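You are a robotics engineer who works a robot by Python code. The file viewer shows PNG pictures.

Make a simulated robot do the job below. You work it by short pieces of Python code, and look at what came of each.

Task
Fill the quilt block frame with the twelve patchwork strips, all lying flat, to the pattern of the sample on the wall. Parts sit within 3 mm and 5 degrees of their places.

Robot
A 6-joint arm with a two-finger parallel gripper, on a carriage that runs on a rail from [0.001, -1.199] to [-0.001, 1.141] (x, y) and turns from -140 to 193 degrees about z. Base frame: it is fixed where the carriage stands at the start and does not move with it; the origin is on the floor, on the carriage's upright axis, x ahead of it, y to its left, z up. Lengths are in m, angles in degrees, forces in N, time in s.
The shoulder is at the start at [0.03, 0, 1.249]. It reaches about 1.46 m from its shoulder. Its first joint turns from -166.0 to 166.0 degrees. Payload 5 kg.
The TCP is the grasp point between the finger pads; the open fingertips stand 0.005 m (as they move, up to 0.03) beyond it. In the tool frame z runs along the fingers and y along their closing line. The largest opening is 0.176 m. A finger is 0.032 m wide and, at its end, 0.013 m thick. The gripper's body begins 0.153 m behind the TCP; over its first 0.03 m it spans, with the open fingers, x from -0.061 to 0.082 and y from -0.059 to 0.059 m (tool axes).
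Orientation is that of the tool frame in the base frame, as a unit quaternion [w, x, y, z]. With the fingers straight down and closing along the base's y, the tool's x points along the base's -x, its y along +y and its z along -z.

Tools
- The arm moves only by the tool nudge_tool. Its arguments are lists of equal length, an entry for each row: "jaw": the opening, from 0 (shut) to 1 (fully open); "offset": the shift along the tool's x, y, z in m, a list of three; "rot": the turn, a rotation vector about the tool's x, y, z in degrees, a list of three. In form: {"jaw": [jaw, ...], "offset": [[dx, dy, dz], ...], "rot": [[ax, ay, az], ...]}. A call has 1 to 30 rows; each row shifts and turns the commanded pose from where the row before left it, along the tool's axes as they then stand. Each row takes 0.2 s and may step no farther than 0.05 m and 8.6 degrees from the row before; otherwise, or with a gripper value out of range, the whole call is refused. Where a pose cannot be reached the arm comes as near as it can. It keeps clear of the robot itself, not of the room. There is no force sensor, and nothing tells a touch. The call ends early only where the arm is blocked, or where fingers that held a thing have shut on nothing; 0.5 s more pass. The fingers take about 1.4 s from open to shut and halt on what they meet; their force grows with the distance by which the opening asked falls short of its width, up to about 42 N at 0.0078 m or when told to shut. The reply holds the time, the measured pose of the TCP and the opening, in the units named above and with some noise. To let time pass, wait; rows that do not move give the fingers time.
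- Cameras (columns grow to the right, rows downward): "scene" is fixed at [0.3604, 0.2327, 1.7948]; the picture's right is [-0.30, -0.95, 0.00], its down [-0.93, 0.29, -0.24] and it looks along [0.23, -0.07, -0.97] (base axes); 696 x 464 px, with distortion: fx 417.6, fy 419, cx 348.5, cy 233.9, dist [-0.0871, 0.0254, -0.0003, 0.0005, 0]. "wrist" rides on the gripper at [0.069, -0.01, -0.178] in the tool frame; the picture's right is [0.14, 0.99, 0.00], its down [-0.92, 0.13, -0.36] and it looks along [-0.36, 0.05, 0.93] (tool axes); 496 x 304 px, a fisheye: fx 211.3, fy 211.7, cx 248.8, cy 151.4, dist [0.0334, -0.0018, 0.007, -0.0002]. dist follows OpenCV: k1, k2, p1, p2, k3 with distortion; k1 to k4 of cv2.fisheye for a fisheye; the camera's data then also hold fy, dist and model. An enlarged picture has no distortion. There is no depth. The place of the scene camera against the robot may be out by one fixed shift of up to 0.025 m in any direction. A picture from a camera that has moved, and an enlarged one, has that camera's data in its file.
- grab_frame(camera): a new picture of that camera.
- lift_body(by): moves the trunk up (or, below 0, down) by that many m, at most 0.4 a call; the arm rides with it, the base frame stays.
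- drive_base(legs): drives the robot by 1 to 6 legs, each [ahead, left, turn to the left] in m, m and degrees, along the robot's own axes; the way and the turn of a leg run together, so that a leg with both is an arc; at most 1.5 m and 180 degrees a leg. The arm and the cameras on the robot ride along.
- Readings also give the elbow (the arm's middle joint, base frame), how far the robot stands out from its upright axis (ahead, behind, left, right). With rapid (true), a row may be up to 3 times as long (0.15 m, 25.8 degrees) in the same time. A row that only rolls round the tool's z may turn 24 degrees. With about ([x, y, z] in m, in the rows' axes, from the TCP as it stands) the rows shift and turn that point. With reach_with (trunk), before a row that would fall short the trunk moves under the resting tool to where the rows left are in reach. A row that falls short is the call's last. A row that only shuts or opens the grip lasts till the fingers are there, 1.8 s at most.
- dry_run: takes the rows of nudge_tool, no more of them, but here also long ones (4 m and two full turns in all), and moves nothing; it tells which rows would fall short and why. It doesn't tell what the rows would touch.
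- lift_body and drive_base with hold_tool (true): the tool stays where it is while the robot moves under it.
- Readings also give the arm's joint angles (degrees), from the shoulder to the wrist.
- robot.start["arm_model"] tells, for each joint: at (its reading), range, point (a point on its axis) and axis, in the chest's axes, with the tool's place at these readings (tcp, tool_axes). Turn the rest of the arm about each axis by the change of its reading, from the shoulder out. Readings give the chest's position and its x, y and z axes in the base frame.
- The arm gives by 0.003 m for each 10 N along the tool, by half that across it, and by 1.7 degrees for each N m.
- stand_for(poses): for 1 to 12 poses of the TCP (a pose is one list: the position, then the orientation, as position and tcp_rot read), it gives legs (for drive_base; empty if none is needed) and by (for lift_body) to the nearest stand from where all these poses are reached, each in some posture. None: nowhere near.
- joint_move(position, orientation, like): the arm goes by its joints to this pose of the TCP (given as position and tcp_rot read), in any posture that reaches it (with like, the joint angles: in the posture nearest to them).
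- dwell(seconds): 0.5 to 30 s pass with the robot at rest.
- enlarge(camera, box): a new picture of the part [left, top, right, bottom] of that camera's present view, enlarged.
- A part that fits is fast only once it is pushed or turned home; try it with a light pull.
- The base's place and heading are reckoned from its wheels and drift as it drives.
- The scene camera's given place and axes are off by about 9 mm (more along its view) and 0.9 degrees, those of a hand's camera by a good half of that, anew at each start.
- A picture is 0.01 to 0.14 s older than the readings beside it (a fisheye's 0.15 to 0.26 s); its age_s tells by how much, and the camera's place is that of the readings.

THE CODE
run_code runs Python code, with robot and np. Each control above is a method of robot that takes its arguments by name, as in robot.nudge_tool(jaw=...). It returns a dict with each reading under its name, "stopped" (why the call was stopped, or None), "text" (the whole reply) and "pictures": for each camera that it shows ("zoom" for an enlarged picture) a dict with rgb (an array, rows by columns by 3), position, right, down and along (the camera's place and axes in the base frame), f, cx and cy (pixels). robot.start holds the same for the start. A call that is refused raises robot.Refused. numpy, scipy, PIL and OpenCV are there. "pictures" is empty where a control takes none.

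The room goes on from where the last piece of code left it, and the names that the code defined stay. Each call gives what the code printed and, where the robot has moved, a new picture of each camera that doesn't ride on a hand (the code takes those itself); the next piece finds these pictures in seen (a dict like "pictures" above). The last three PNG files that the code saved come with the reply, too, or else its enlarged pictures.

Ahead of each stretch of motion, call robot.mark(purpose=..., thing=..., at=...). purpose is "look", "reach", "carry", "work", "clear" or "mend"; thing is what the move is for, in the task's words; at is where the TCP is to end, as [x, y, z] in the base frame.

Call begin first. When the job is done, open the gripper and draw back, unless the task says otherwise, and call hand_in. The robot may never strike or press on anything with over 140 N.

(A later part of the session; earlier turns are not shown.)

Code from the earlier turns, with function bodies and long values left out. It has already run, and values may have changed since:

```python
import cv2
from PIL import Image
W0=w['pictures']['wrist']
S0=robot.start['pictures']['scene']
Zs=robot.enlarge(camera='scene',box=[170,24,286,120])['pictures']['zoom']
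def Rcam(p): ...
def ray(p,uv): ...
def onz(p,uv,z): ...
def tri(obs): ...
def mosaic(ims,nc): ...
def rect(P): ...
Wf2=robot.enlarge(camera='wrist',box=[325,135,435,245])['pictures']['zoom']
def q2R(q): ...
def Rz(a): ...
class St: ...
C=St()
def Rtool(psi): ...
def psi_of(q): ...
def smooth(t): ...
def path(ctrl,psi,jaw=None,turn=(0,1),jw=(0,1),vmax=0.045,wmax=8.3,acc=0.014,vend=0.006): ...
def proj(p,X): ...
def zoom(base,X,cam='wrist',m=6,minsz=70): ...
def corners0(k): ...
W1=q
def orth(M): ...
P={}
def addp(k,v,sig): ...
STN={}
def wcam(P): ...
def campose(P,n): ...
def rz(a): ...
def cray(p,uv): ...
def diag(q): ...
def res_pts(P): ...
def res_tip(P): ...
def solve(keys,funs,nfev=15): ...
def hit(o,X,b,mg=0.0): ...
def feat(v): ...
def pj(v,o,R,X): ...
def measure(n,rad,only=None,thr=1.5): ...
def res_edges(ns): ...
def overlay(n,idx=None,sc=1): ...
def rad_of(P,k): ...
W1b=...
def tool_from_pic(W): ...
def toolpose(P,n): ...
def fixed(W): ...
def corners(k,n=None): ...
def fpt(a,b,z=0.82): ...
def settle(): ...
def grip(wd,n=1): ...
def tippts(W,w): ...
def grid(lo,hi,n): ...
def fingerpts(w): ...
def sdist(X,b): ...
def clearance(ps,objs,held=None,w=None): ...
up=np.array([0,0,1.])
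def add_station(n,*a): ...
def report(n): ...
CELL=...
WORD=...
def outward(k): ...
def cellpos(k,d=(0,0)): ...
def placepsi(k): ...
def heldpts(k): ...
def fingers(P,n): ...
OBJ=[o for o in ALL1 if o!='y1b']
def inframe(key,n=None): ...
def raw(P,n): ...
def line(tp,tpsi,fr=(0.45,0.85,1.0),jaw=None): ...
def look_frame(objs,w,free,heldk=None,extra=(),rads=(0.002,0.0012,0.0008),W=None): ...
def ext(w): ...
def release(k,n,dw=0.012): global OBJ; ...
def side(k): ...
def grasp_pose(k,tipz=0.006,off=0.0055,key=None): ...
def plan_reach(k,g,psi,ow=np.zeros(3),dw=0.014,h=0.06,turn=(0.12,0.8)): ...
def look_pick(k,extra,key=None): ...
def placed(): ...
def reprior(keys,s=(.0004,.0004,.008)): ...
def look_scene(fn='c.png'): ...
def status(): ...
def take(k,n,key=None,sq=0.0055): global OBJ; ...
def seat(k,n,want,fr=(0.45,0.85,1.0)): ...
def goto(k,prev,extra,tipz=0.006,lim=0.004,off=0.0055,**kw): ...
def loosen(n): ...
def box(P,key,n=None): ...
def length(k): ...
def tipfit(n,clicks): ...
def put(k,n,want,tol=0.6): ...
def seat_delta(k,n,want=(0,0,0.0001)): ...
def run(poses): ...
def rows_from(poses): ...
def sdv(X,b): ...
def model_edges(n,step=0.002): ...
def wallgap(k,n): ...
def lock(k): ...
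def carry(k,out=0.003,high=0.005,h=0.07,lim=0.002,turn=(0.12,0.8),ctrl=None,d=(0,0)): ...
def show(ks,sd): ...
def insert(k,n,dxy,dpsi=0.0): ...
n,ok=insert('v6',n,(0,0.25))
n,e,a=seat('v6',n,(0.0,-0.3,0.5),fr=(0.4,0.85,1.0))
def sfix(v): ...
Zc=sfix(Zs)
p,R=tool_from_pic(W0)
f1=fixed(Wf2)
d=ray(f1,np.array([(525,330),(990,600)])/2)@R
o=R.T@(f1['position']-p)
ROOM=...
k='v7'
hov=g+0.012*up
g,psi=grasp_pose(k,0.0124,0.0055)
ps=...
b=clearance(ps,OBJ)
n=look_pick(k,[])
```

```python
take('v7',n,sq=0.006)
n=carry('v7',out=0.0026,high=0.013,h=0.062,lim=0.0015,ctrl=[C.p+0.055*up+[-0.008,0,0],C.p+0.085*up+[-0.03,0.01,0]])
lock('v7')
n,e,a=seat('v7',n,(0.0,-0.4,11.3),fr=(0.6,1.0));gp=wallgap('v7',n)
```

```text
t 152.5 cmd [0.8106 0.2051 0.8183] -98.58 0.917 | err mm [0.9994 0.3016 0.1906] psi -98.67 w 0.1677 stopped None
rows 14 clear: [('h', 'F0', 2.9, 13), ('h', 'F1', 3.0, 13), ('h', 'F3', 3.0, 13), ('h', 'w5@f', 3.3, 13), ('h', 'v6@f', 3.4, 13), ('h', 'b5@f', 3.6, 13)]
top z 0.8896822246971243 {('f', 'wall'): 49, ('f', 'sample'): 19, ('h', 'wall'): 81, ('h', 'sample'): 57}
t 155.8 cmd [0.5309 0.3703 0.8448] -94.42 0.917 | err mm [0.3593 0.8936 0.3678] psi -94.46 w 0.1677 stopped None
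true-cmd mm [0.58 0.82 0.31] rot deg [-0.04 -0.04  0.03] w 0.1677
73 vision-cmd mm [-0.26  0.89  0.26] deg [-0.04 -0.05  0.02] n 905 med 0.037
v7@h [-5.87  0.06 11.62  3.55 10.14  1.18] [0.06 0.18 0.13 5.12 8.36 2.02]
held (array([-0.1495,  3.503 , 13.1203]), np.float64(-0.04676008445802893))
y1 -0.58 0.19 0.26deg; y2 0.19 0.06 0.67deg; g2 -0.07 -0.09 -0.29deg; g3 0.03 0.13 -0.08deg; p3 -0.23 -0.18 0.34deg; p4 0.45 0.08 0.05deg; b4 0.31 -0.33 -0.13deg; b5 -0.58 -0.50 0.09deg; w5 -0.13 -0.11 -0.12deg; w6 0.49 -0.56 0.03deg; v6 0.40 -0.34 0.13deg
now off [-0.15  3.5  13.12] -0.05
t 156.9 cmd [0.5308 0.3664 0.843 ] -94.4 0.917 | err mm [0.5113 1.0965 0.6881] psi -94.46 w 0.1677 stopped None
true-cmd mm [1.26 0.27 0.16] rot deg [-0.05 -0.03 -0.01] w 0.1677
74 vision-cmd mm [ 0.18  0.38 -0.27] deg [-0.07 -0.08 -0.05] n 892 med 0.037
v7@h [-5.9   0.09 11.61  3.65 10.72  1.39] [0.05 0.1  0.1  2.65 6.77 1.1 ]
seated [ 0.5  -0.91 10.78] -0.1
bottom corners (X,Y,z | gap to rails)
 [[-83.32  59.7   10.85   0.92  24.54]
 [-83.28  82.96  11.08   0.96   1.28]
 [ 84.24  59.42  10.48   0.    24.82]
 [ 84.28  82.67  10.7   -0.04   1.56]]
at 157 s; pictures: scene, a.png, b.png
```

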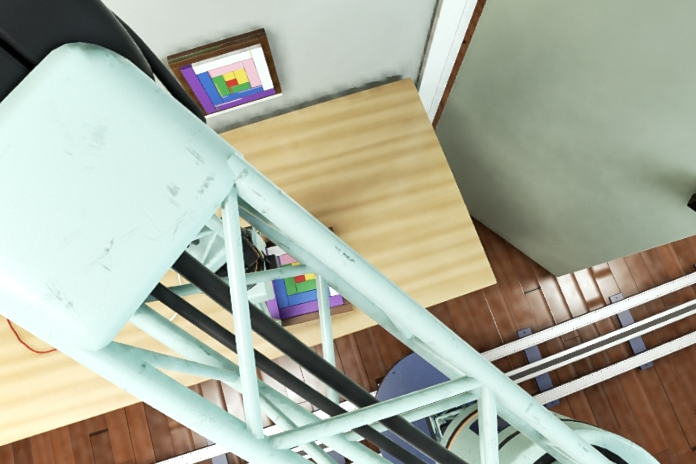

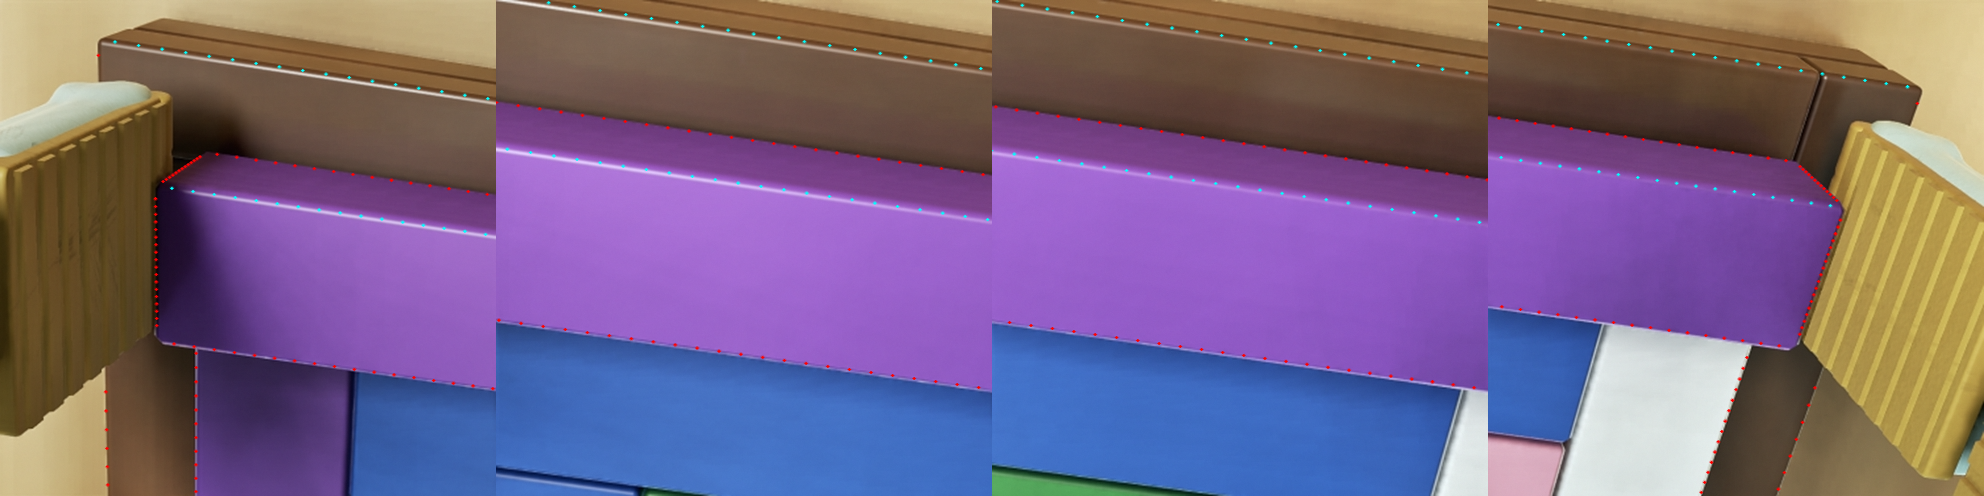

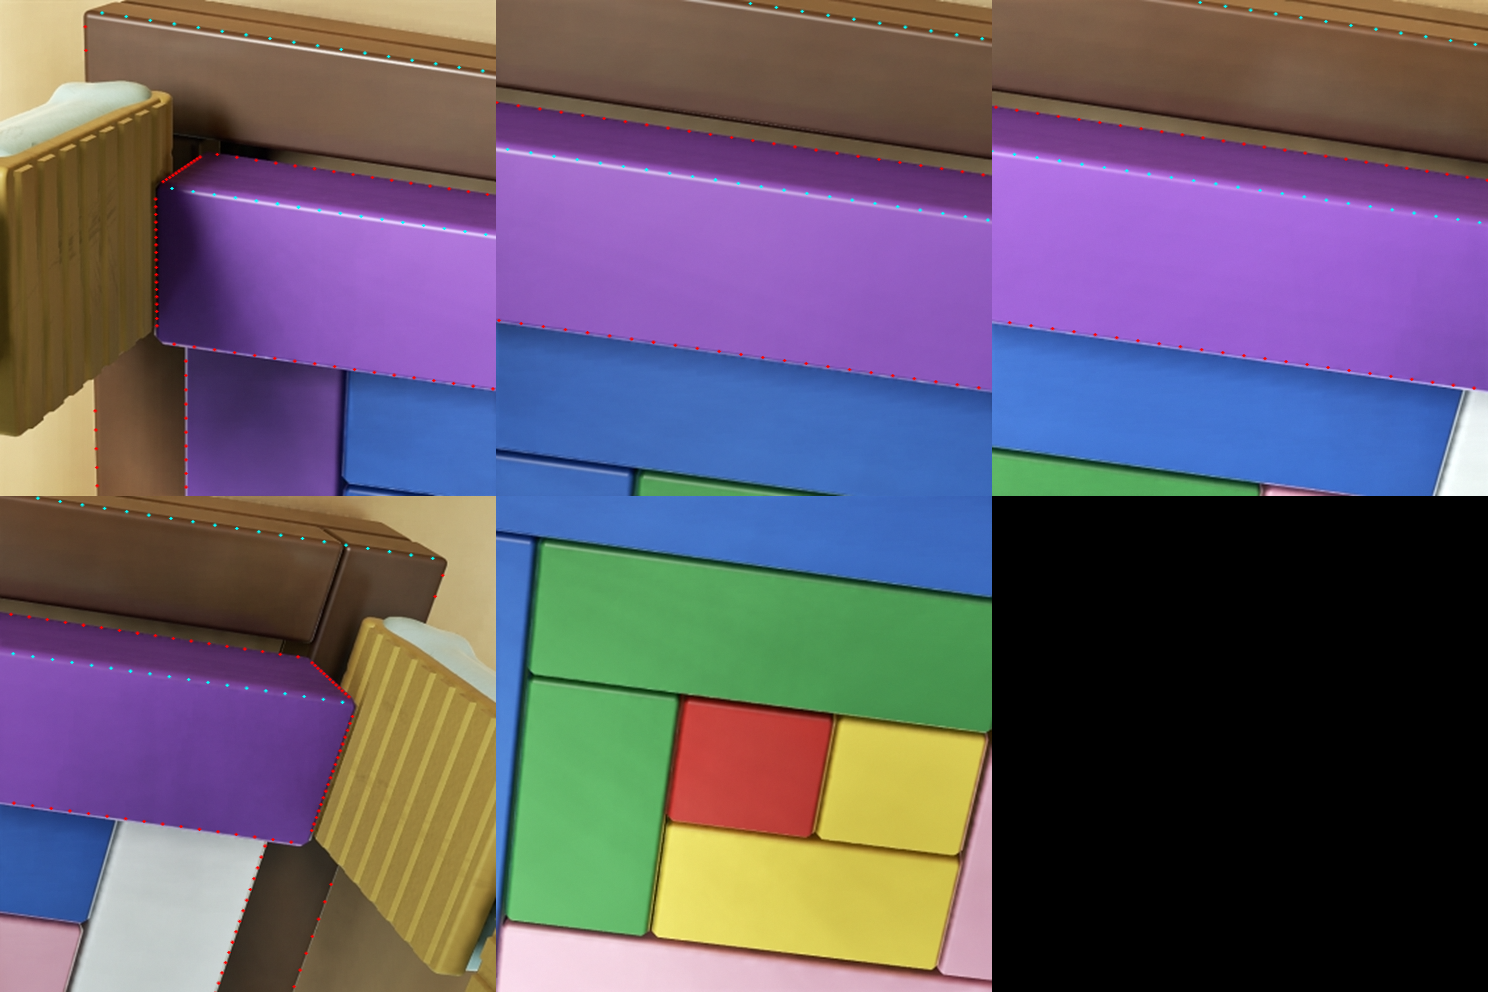

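```python
n,e,a=seat('v7',n,(0.12,-0.4,10.85),fr=(1.0,));gp=wallgap('v7',n)
assert gp>0.15
n,ok=insert('v7',n,(0,0));print(ok)
```

```text
now off [ 0.5  -0.91 10.78] -0.1
t 157.6 cmd [0.5304 0.3669 0.8431] -94.34 0.917 | err mm [ 1.0507 -1.2457 -0.3846] psi -94.46 w 0.1677 stopped None
true-cmd mm [ 1.54 -0.27  0.08] rot deg [-0.05 -0.03 -0.06] w 0.1677
75 vision-cmd mm [ 0.39 -0.07 -0.28] deg [-0.08 -0.07 -0.04] n 892 med 0.036
v7@h [-5.9   0.09 11.62  3.64 11.04  1.4 ] [0.05 0.1  0.1  2.65 6.79 1.1 ]
seated [ 0.37 -0.83 10.84] -0.04
bottom corners (X,Y,z | gap to rails)
 [[-83.43  59.7   10.92   0.81  24.54]
 [-83.42  82.96  11.15   0.82   1.28]
 [ 84.12  59.6   10.53   0.12  24.64]
 [ 84.13  82.85  10.76   0.11   1.39]]
Traceback (most recent call last):
  File "code52", line 3, in <module>
    assert gp>0.15
           ^^^^^^^
AssertionError
at 158 s; pictures: scene, b.png
```

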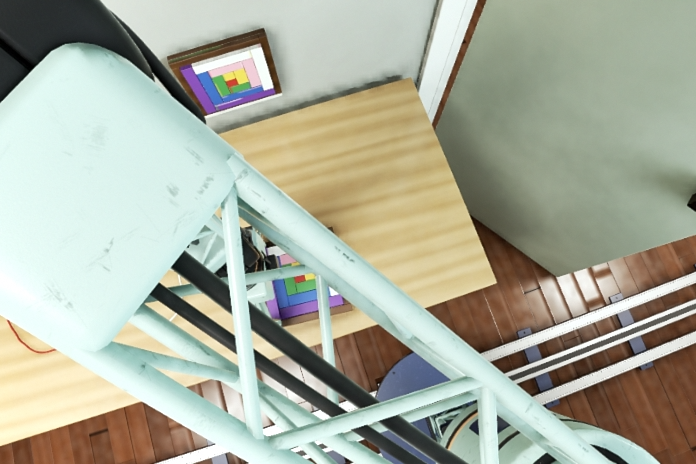

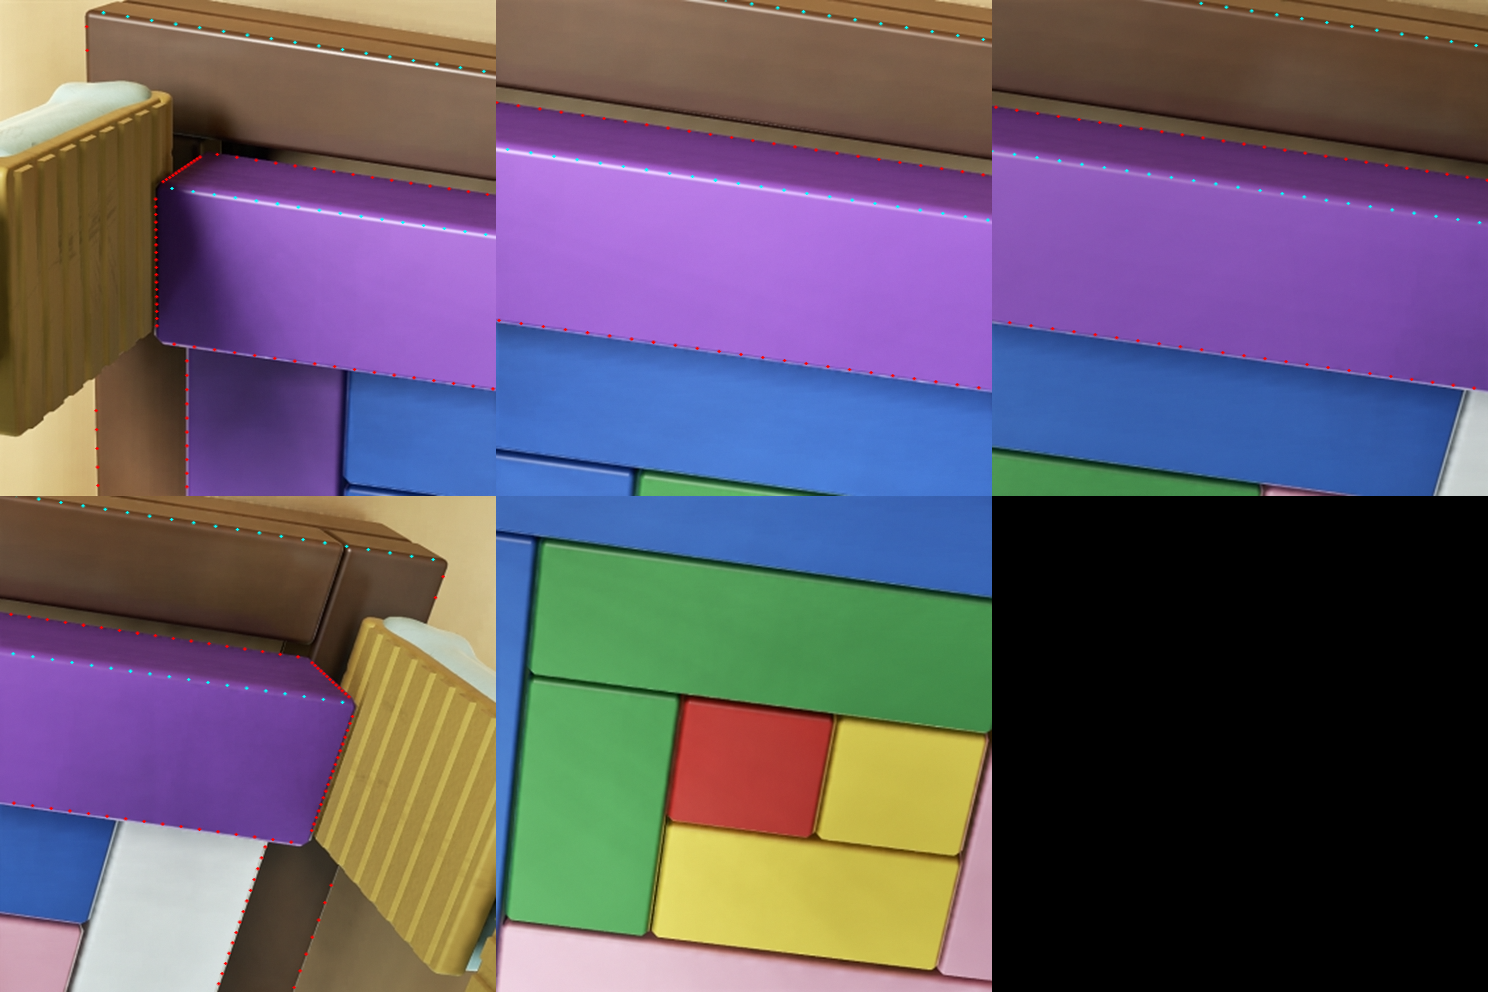

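```python
n,ok=insert('v7',n,(-0.2,0.3));print(ok)
```

```text
t 159.2 cmd [0.5303 0.3673 0.84  ] -94.34 0.917 | err mm [0.2269 0.7398 0.7565] psi -94.46 w 0.1677 stopped None
true-cmd mm [-0.04 -0.39  0.9 ] rot deg [-0.12 -0.05 -0.14] w 0.1677
76 vision-cmd mm [-0.04  0.33  0.14] deg [-0.15 -0.08 -0.1 ] n 749 med 0.05
v7@h [-5.86  0.09 11.63  4.36  9.77  1.37] [0.06 0.1  0.1  2.7  8.43 1.18]
entered [-0.29 -0.14  8.22] -0.09 shift in grip [ 0.04 -0.    0.01  0.72 -1.27 -0.03] resid 199 0.07527254476873732
bottom corners (X,Y,z | gap to rails)
 [[-84.11  60.44   8.37   0.13  23.8 ]
 [-84.08  83.7    8.54   0.16   0.54]
 [ 83.44  60.18   7.89   0.8   24.06]
 [ 83.47  83.44   8.06   0.77   0.8 ]]
True
at 160 s; pictures: scene, a.png
```

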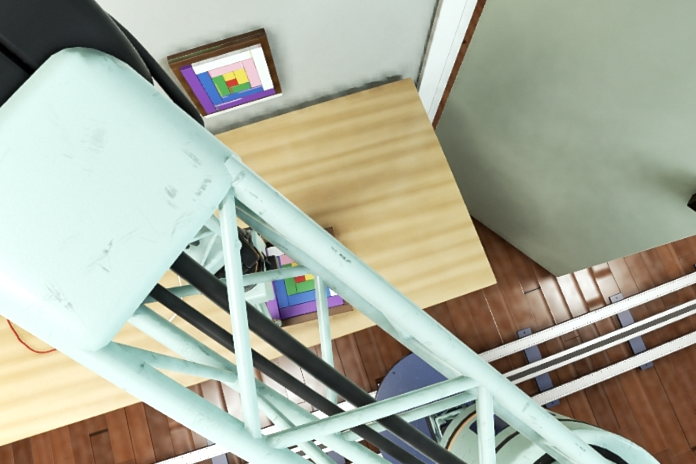

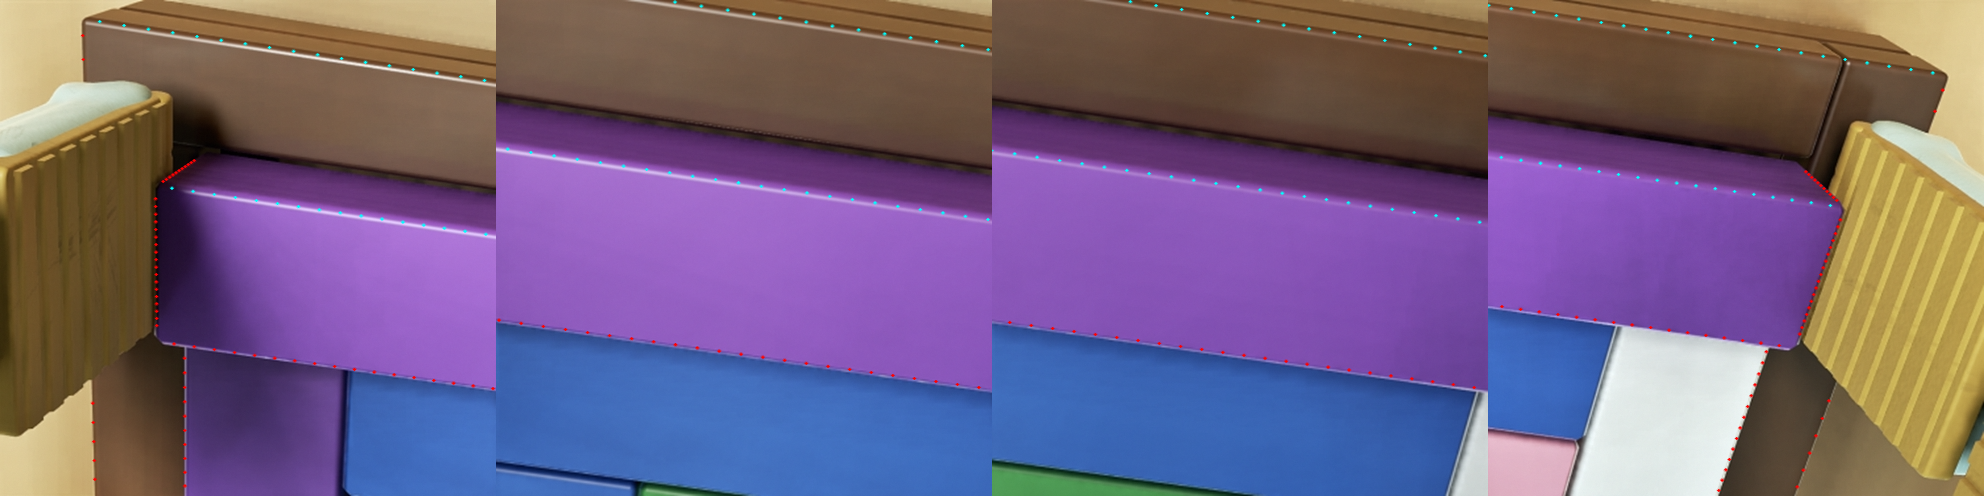

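```python
n,e,a=seat('v7',n,(-0.1,-0.1,0.4),fr=(0.4,0.85,1.0));gp=wallgap('v7',n);assert abs(e).max()<1.0
n=release('v7',n);nrel=n
end=np.array([0.58,0.08,0.97])
ps=path([C.p+0.05*up,C.p+0.06*up,end+[-0.01,0.12,-0.02],end],C.psi,1.0,vmax=0.045,acc=0.008,vend=0.004)
b=clearance(ps,OBJ);assert min(v[0] for v in b.values())>0.002
robot.mark(purpose='clear',thing='quilt block frame',at=end.tolist());run(ps)
W=settle();ns_=look_scene(None)
Zend=robot.enlarge(camera='scene',box=[240,220,365,336])['pictures']['zoom']
Image.fromarray(Zend['rgb']).resize((1392,920),Image.LANCZOS).save('a.png')
# top-down rectification at the strips' top height, beside the rectified sample
t=(np.arange(880)-439.5)/4000;A_,B_=np.meshgrid(-t,-t,indexing='ij');ztop=P['zt'][0]+P['fd'][2]+P['dim'][2]-0.0005
X=np.c_[A_.ravel(),B_.ravel(),np.zeros(A_.size)]@rz(P['fr'][2]).T+fpt(0,0,ztop);uv=proj(sfix(Zend),X).reshape(880,880,2).astype(np.float32)
im=cv2.remap(Zend['rgb'],uv[...,0],uv[...,1],cv2.INTER_CUBIC)
for kk,(a_,b_,t_) in CELL.items():
    ha,hb=(0.5,int(kk[1])/2) if t_ else (int(kk[1])/2,0.5)
    for sa in(-1,1):
        for sb in(-1,1): cv2.circle(im,(int(round(439.5-(b_+sb*hb)*96)),int(round(439.5-(a_+sa*ha)*96))),12,(0,0,0),1,cv2.LINE_AA)
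Hm=cv2.getPerspectiveTransform(np.float32([(265,447),(1006,240),(1143,675),(520,853)])/2,np.float32([(104,104),(776,104),(776,776),(104,776)]))
Image.fromarray(np.hstack([im,cv2.warpPerspective(Zs['rgb'],Hm,(880,880),flags=cv2.INTER_CUBIC)])).save('b.png')
Image.fromarray(mosaic([v['rgb'] for v in STN[nrel]['views'][:4]],4)).save('c.png')
```

```text
now off [-0.29 -0.14  8.22] -0.09
t 160.4 cmd [0.5305 0.3673 0.8322] -94.28 0.917 | err mm [ 1.23   -0.3884 -0.1262] psi -94.46 w 0.1677 stopped None
true-cmd mm [ 0.98 -0.45 -0.23] rot deg [-0.16 -0.06 -0.12] w 0.1677
77 vision-cmd mm [-0.12  0.24  0.39] deg [-0.18 -0.08 -0.08] n 491 med 0.04
v7@h [-5.9   0.12 11.8   4.24 10.07  1.29] [0.2  0.11 0.11 3.36 9.11 1.97]
seated [-0.13 -0.23  0.48] -0.01
bottom corners (X,Y,z | gap to rails)
 [[-83.93  60.24   0.61   0.31  24.  ]
 [-83.92  83.49   0.78   0.31   0.74]
 [ 83.62  60.2    0.18   0.62  24.04]
 [ 83.63  83.46   0.35   0.61   0.78]]
t 161.4 cmd [0.5305 0.3673 0.8322] -94.28 1.0 | err mm [ 1.13   -0.3884 -0.1262] psi -94.46 w 0.1757 stopped None
78 vision-cmd mm [-0.18  0.27  0.22] deg [-0.16 -0.08 -0.09] n 504 med 0.048
placed v7 (array([-0.3933, -0.2329,  0.    ]), np.float64(-0.058359416740799475))
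rows 13 clear: [('f', 'v7@f', 4.0, 0), ('f', 'w5@f', 4.6, 0), ('f', 'v6@f', 5.1, 0), ('f', 'F0', 7.8, 0), ('f', 'F1', 7.8, 0), ('f', 'F3', 7.8, 0)]
t 164.5 cmd [0.58 0.08 0.97] -94.28 1.0 | err mm [-1.1  0.8  1.8] psi -94.46 w 0.1757 stopped None
true-cmd mm [-0.72  1.35  1.51] rot deg [-0.25  0.03 -0.19] w 0.1757
scene: frame resid [-0.03, -0.01, 0.05]
y1 -0.58 0.19 0.26deg; y2 0.19 0.06 0.67deg; g2 -0.07 -0.09 -0.29deg; g3 0.03 0.13 -0.08deg; p3 -0.23 -0.18 0.34deg; p4 0.45 0.08 0.05deg; b4 0.31 -0.33 -0.13deg; b5 -0.58 -0.50 0.09deg; w5 -0.26 -0.11 -0.06deg; w6 0.38 -0.46 0.08deg; v6 0.40 -0.56 0.14deg; v7 -0.64 -0.14 0.01deg
at 165 s; pictures: scene, a.png, b.png, c.png
```

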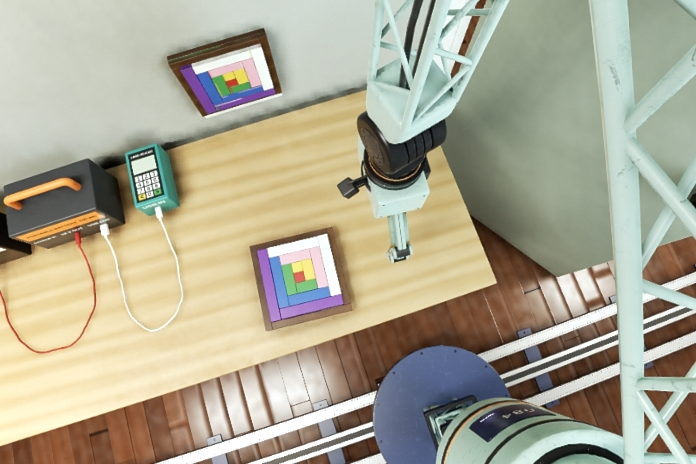

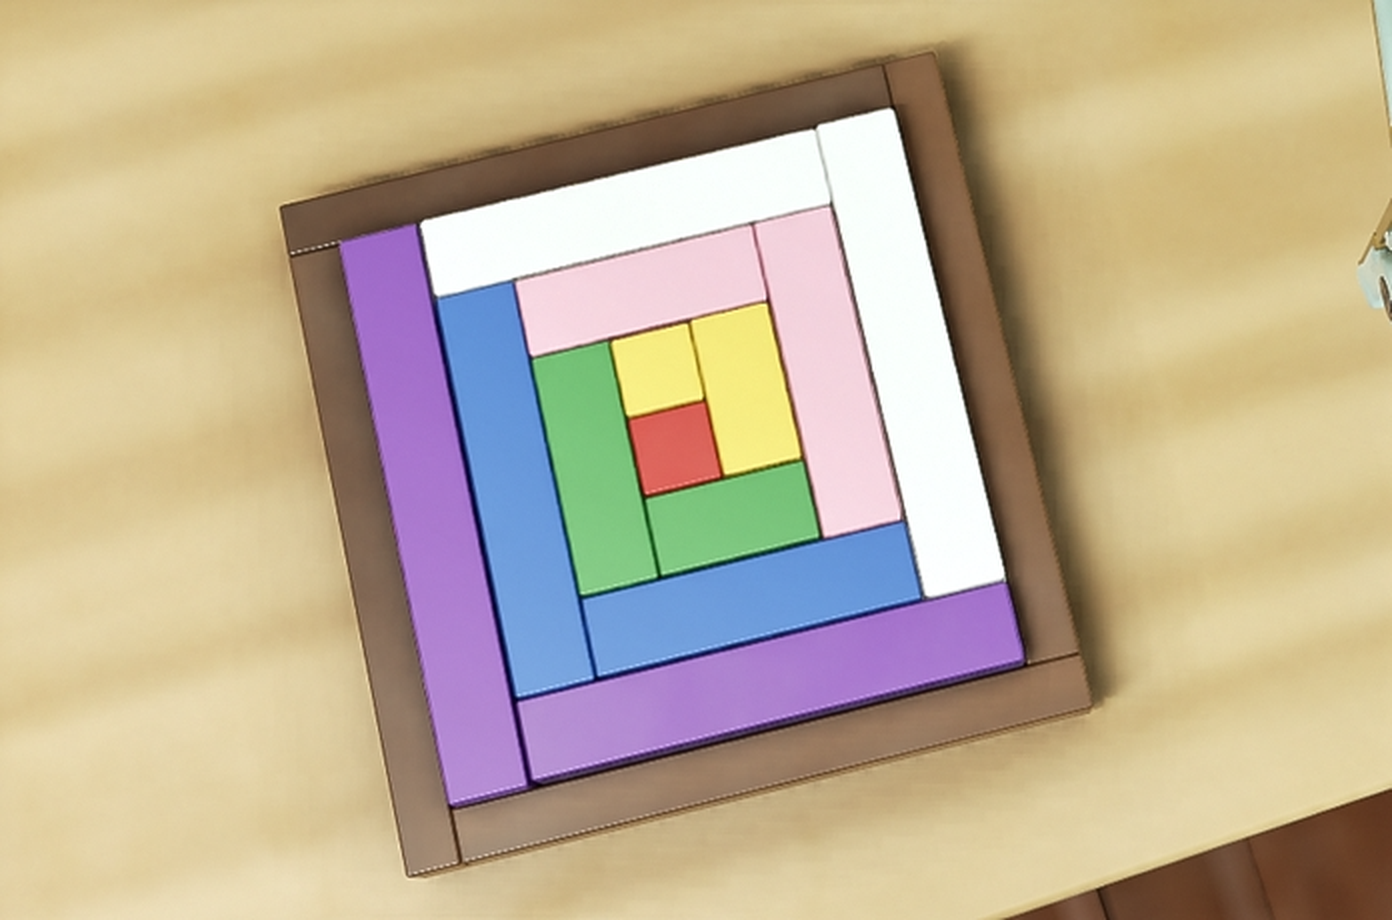

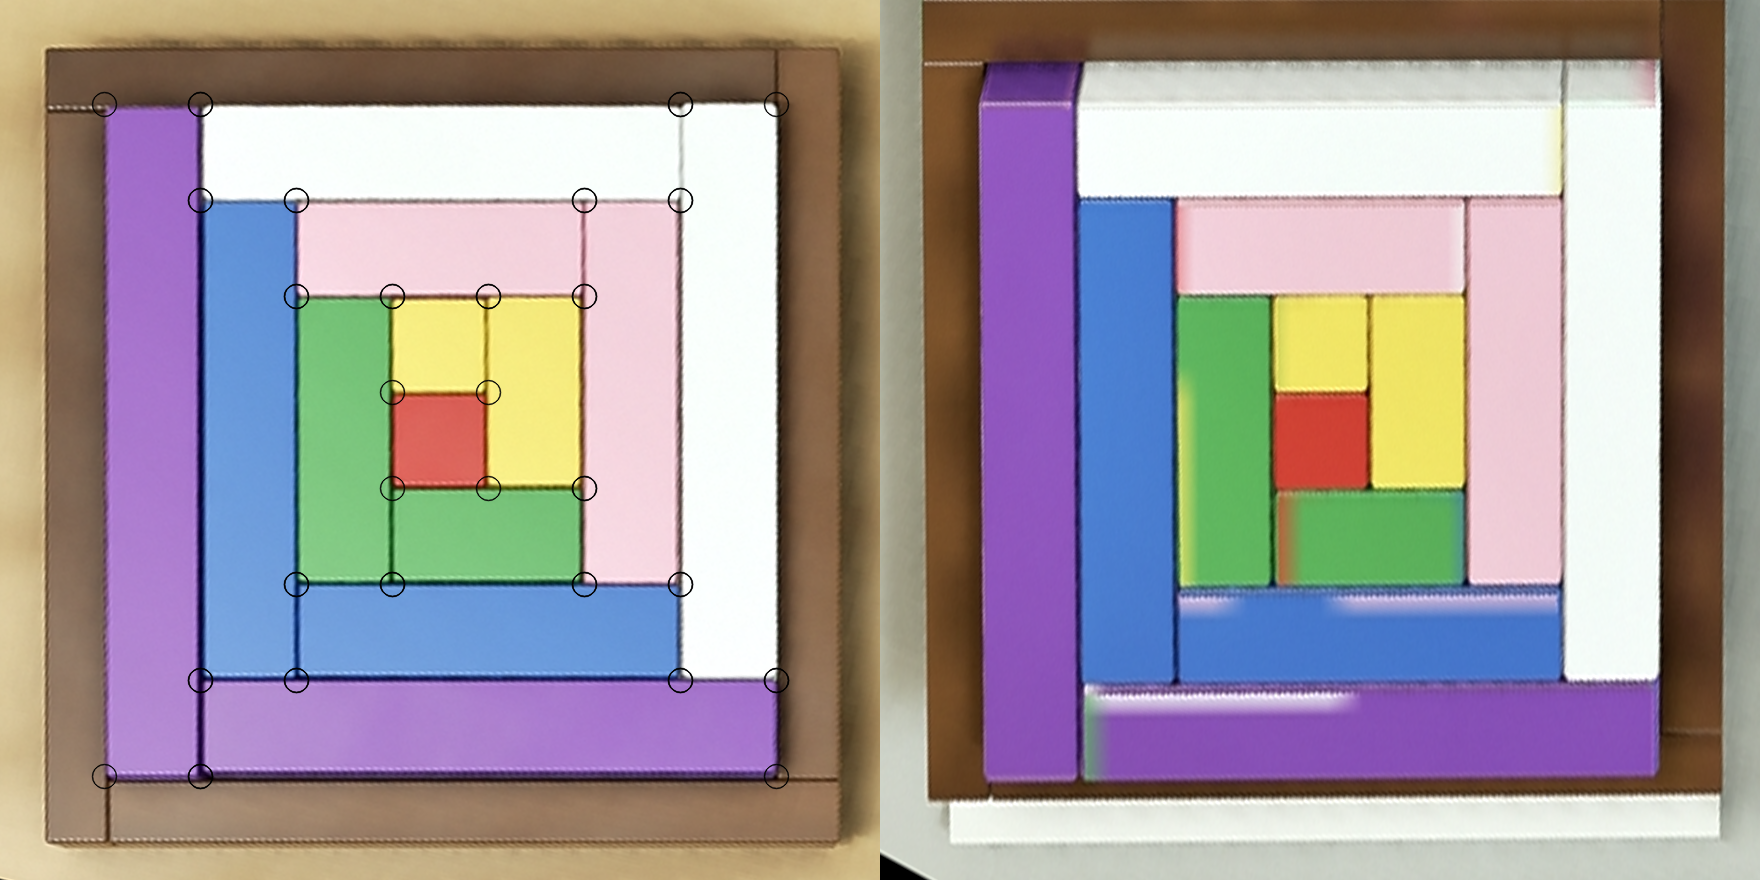

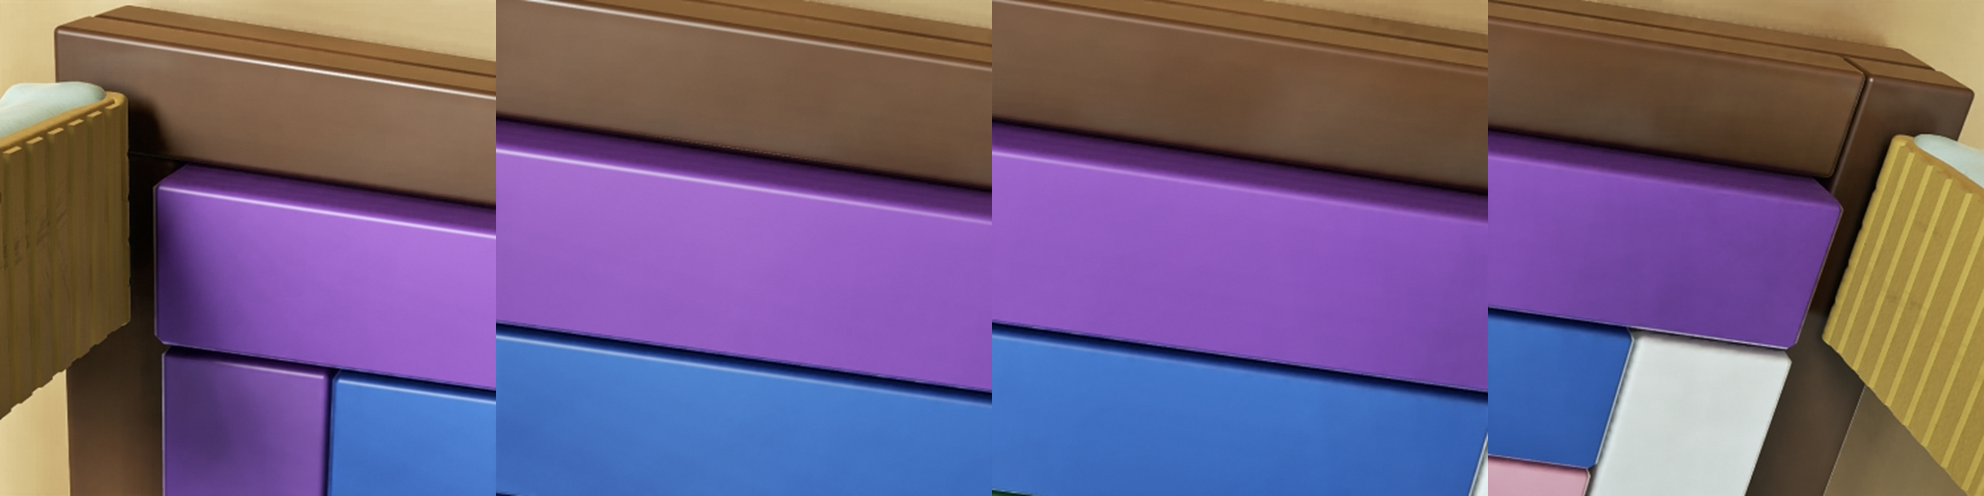

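```python
Wx=fixed(W);print(proj(Wx,[fpt(a,b,0.829) for a in(-.084,.084) for b in (-.084,.084)]))
z=robot.enlarge(camera='wrist',box=[140,0,300,50])['pictures']['zoom']
uv=proj(fixed(z),X).reshape(880,880,2).astype(np.float32);im=cv2.remap(z['rgb'],uv[...,0],uv[...,1],cv2.INTER_CUBIC)
for kk,(a_,b_,t_) in CELL.items():
    ha,hb=(0.5,int(kk[1])/2) if t_ else (int(kk[1])/2,0.5)
    for sa in(-1,1):
        for sb in(-1,1): cv2.circle(im,(int(round(439.5-(b_+sb*hb)*96)),int(round(439.5-(a_+sa*ha)*96))),12,(0,0,0),1,cv2.LINE_AA)
Image.fromarray(np.hstack([cv2.resize(z['rgb'],(880,880),interpolation=cv2.INTER_CUBIC),im])).save('a.png')
```

```text
[[160.8836  25.0591]
 [180.0302 -72.0946]
 [273.7673  36.017 ]
 [289.7833 -63.3077]]
at 165 s; pictures: a.png
```

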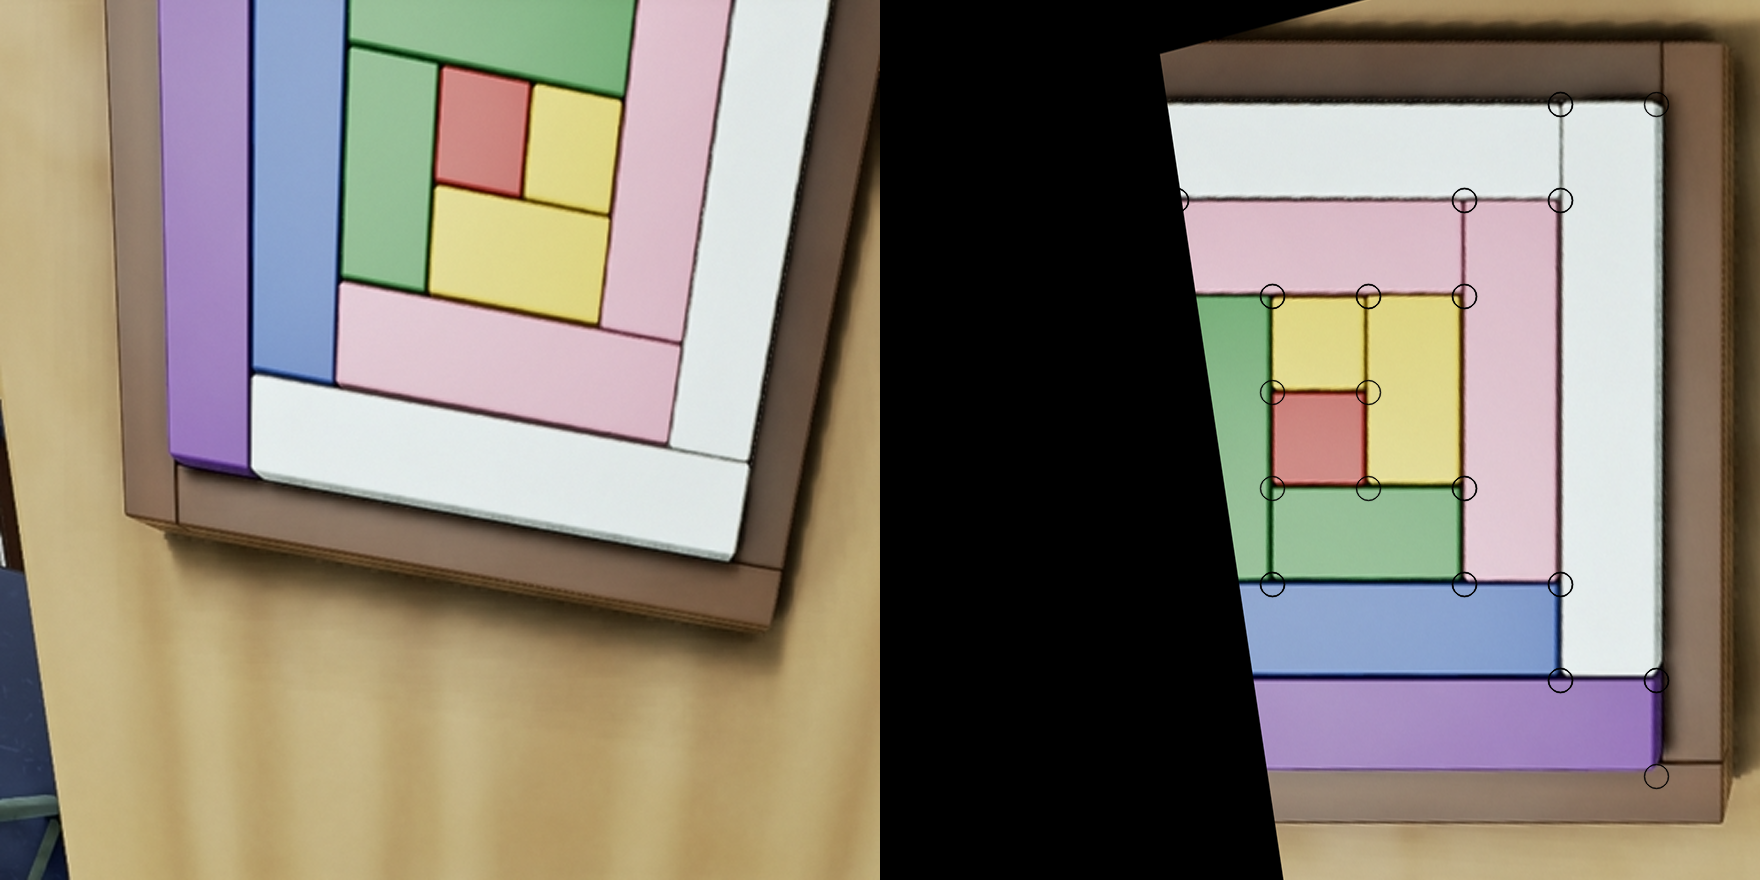

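Request:
hand_in()

```text
Handed in.
```

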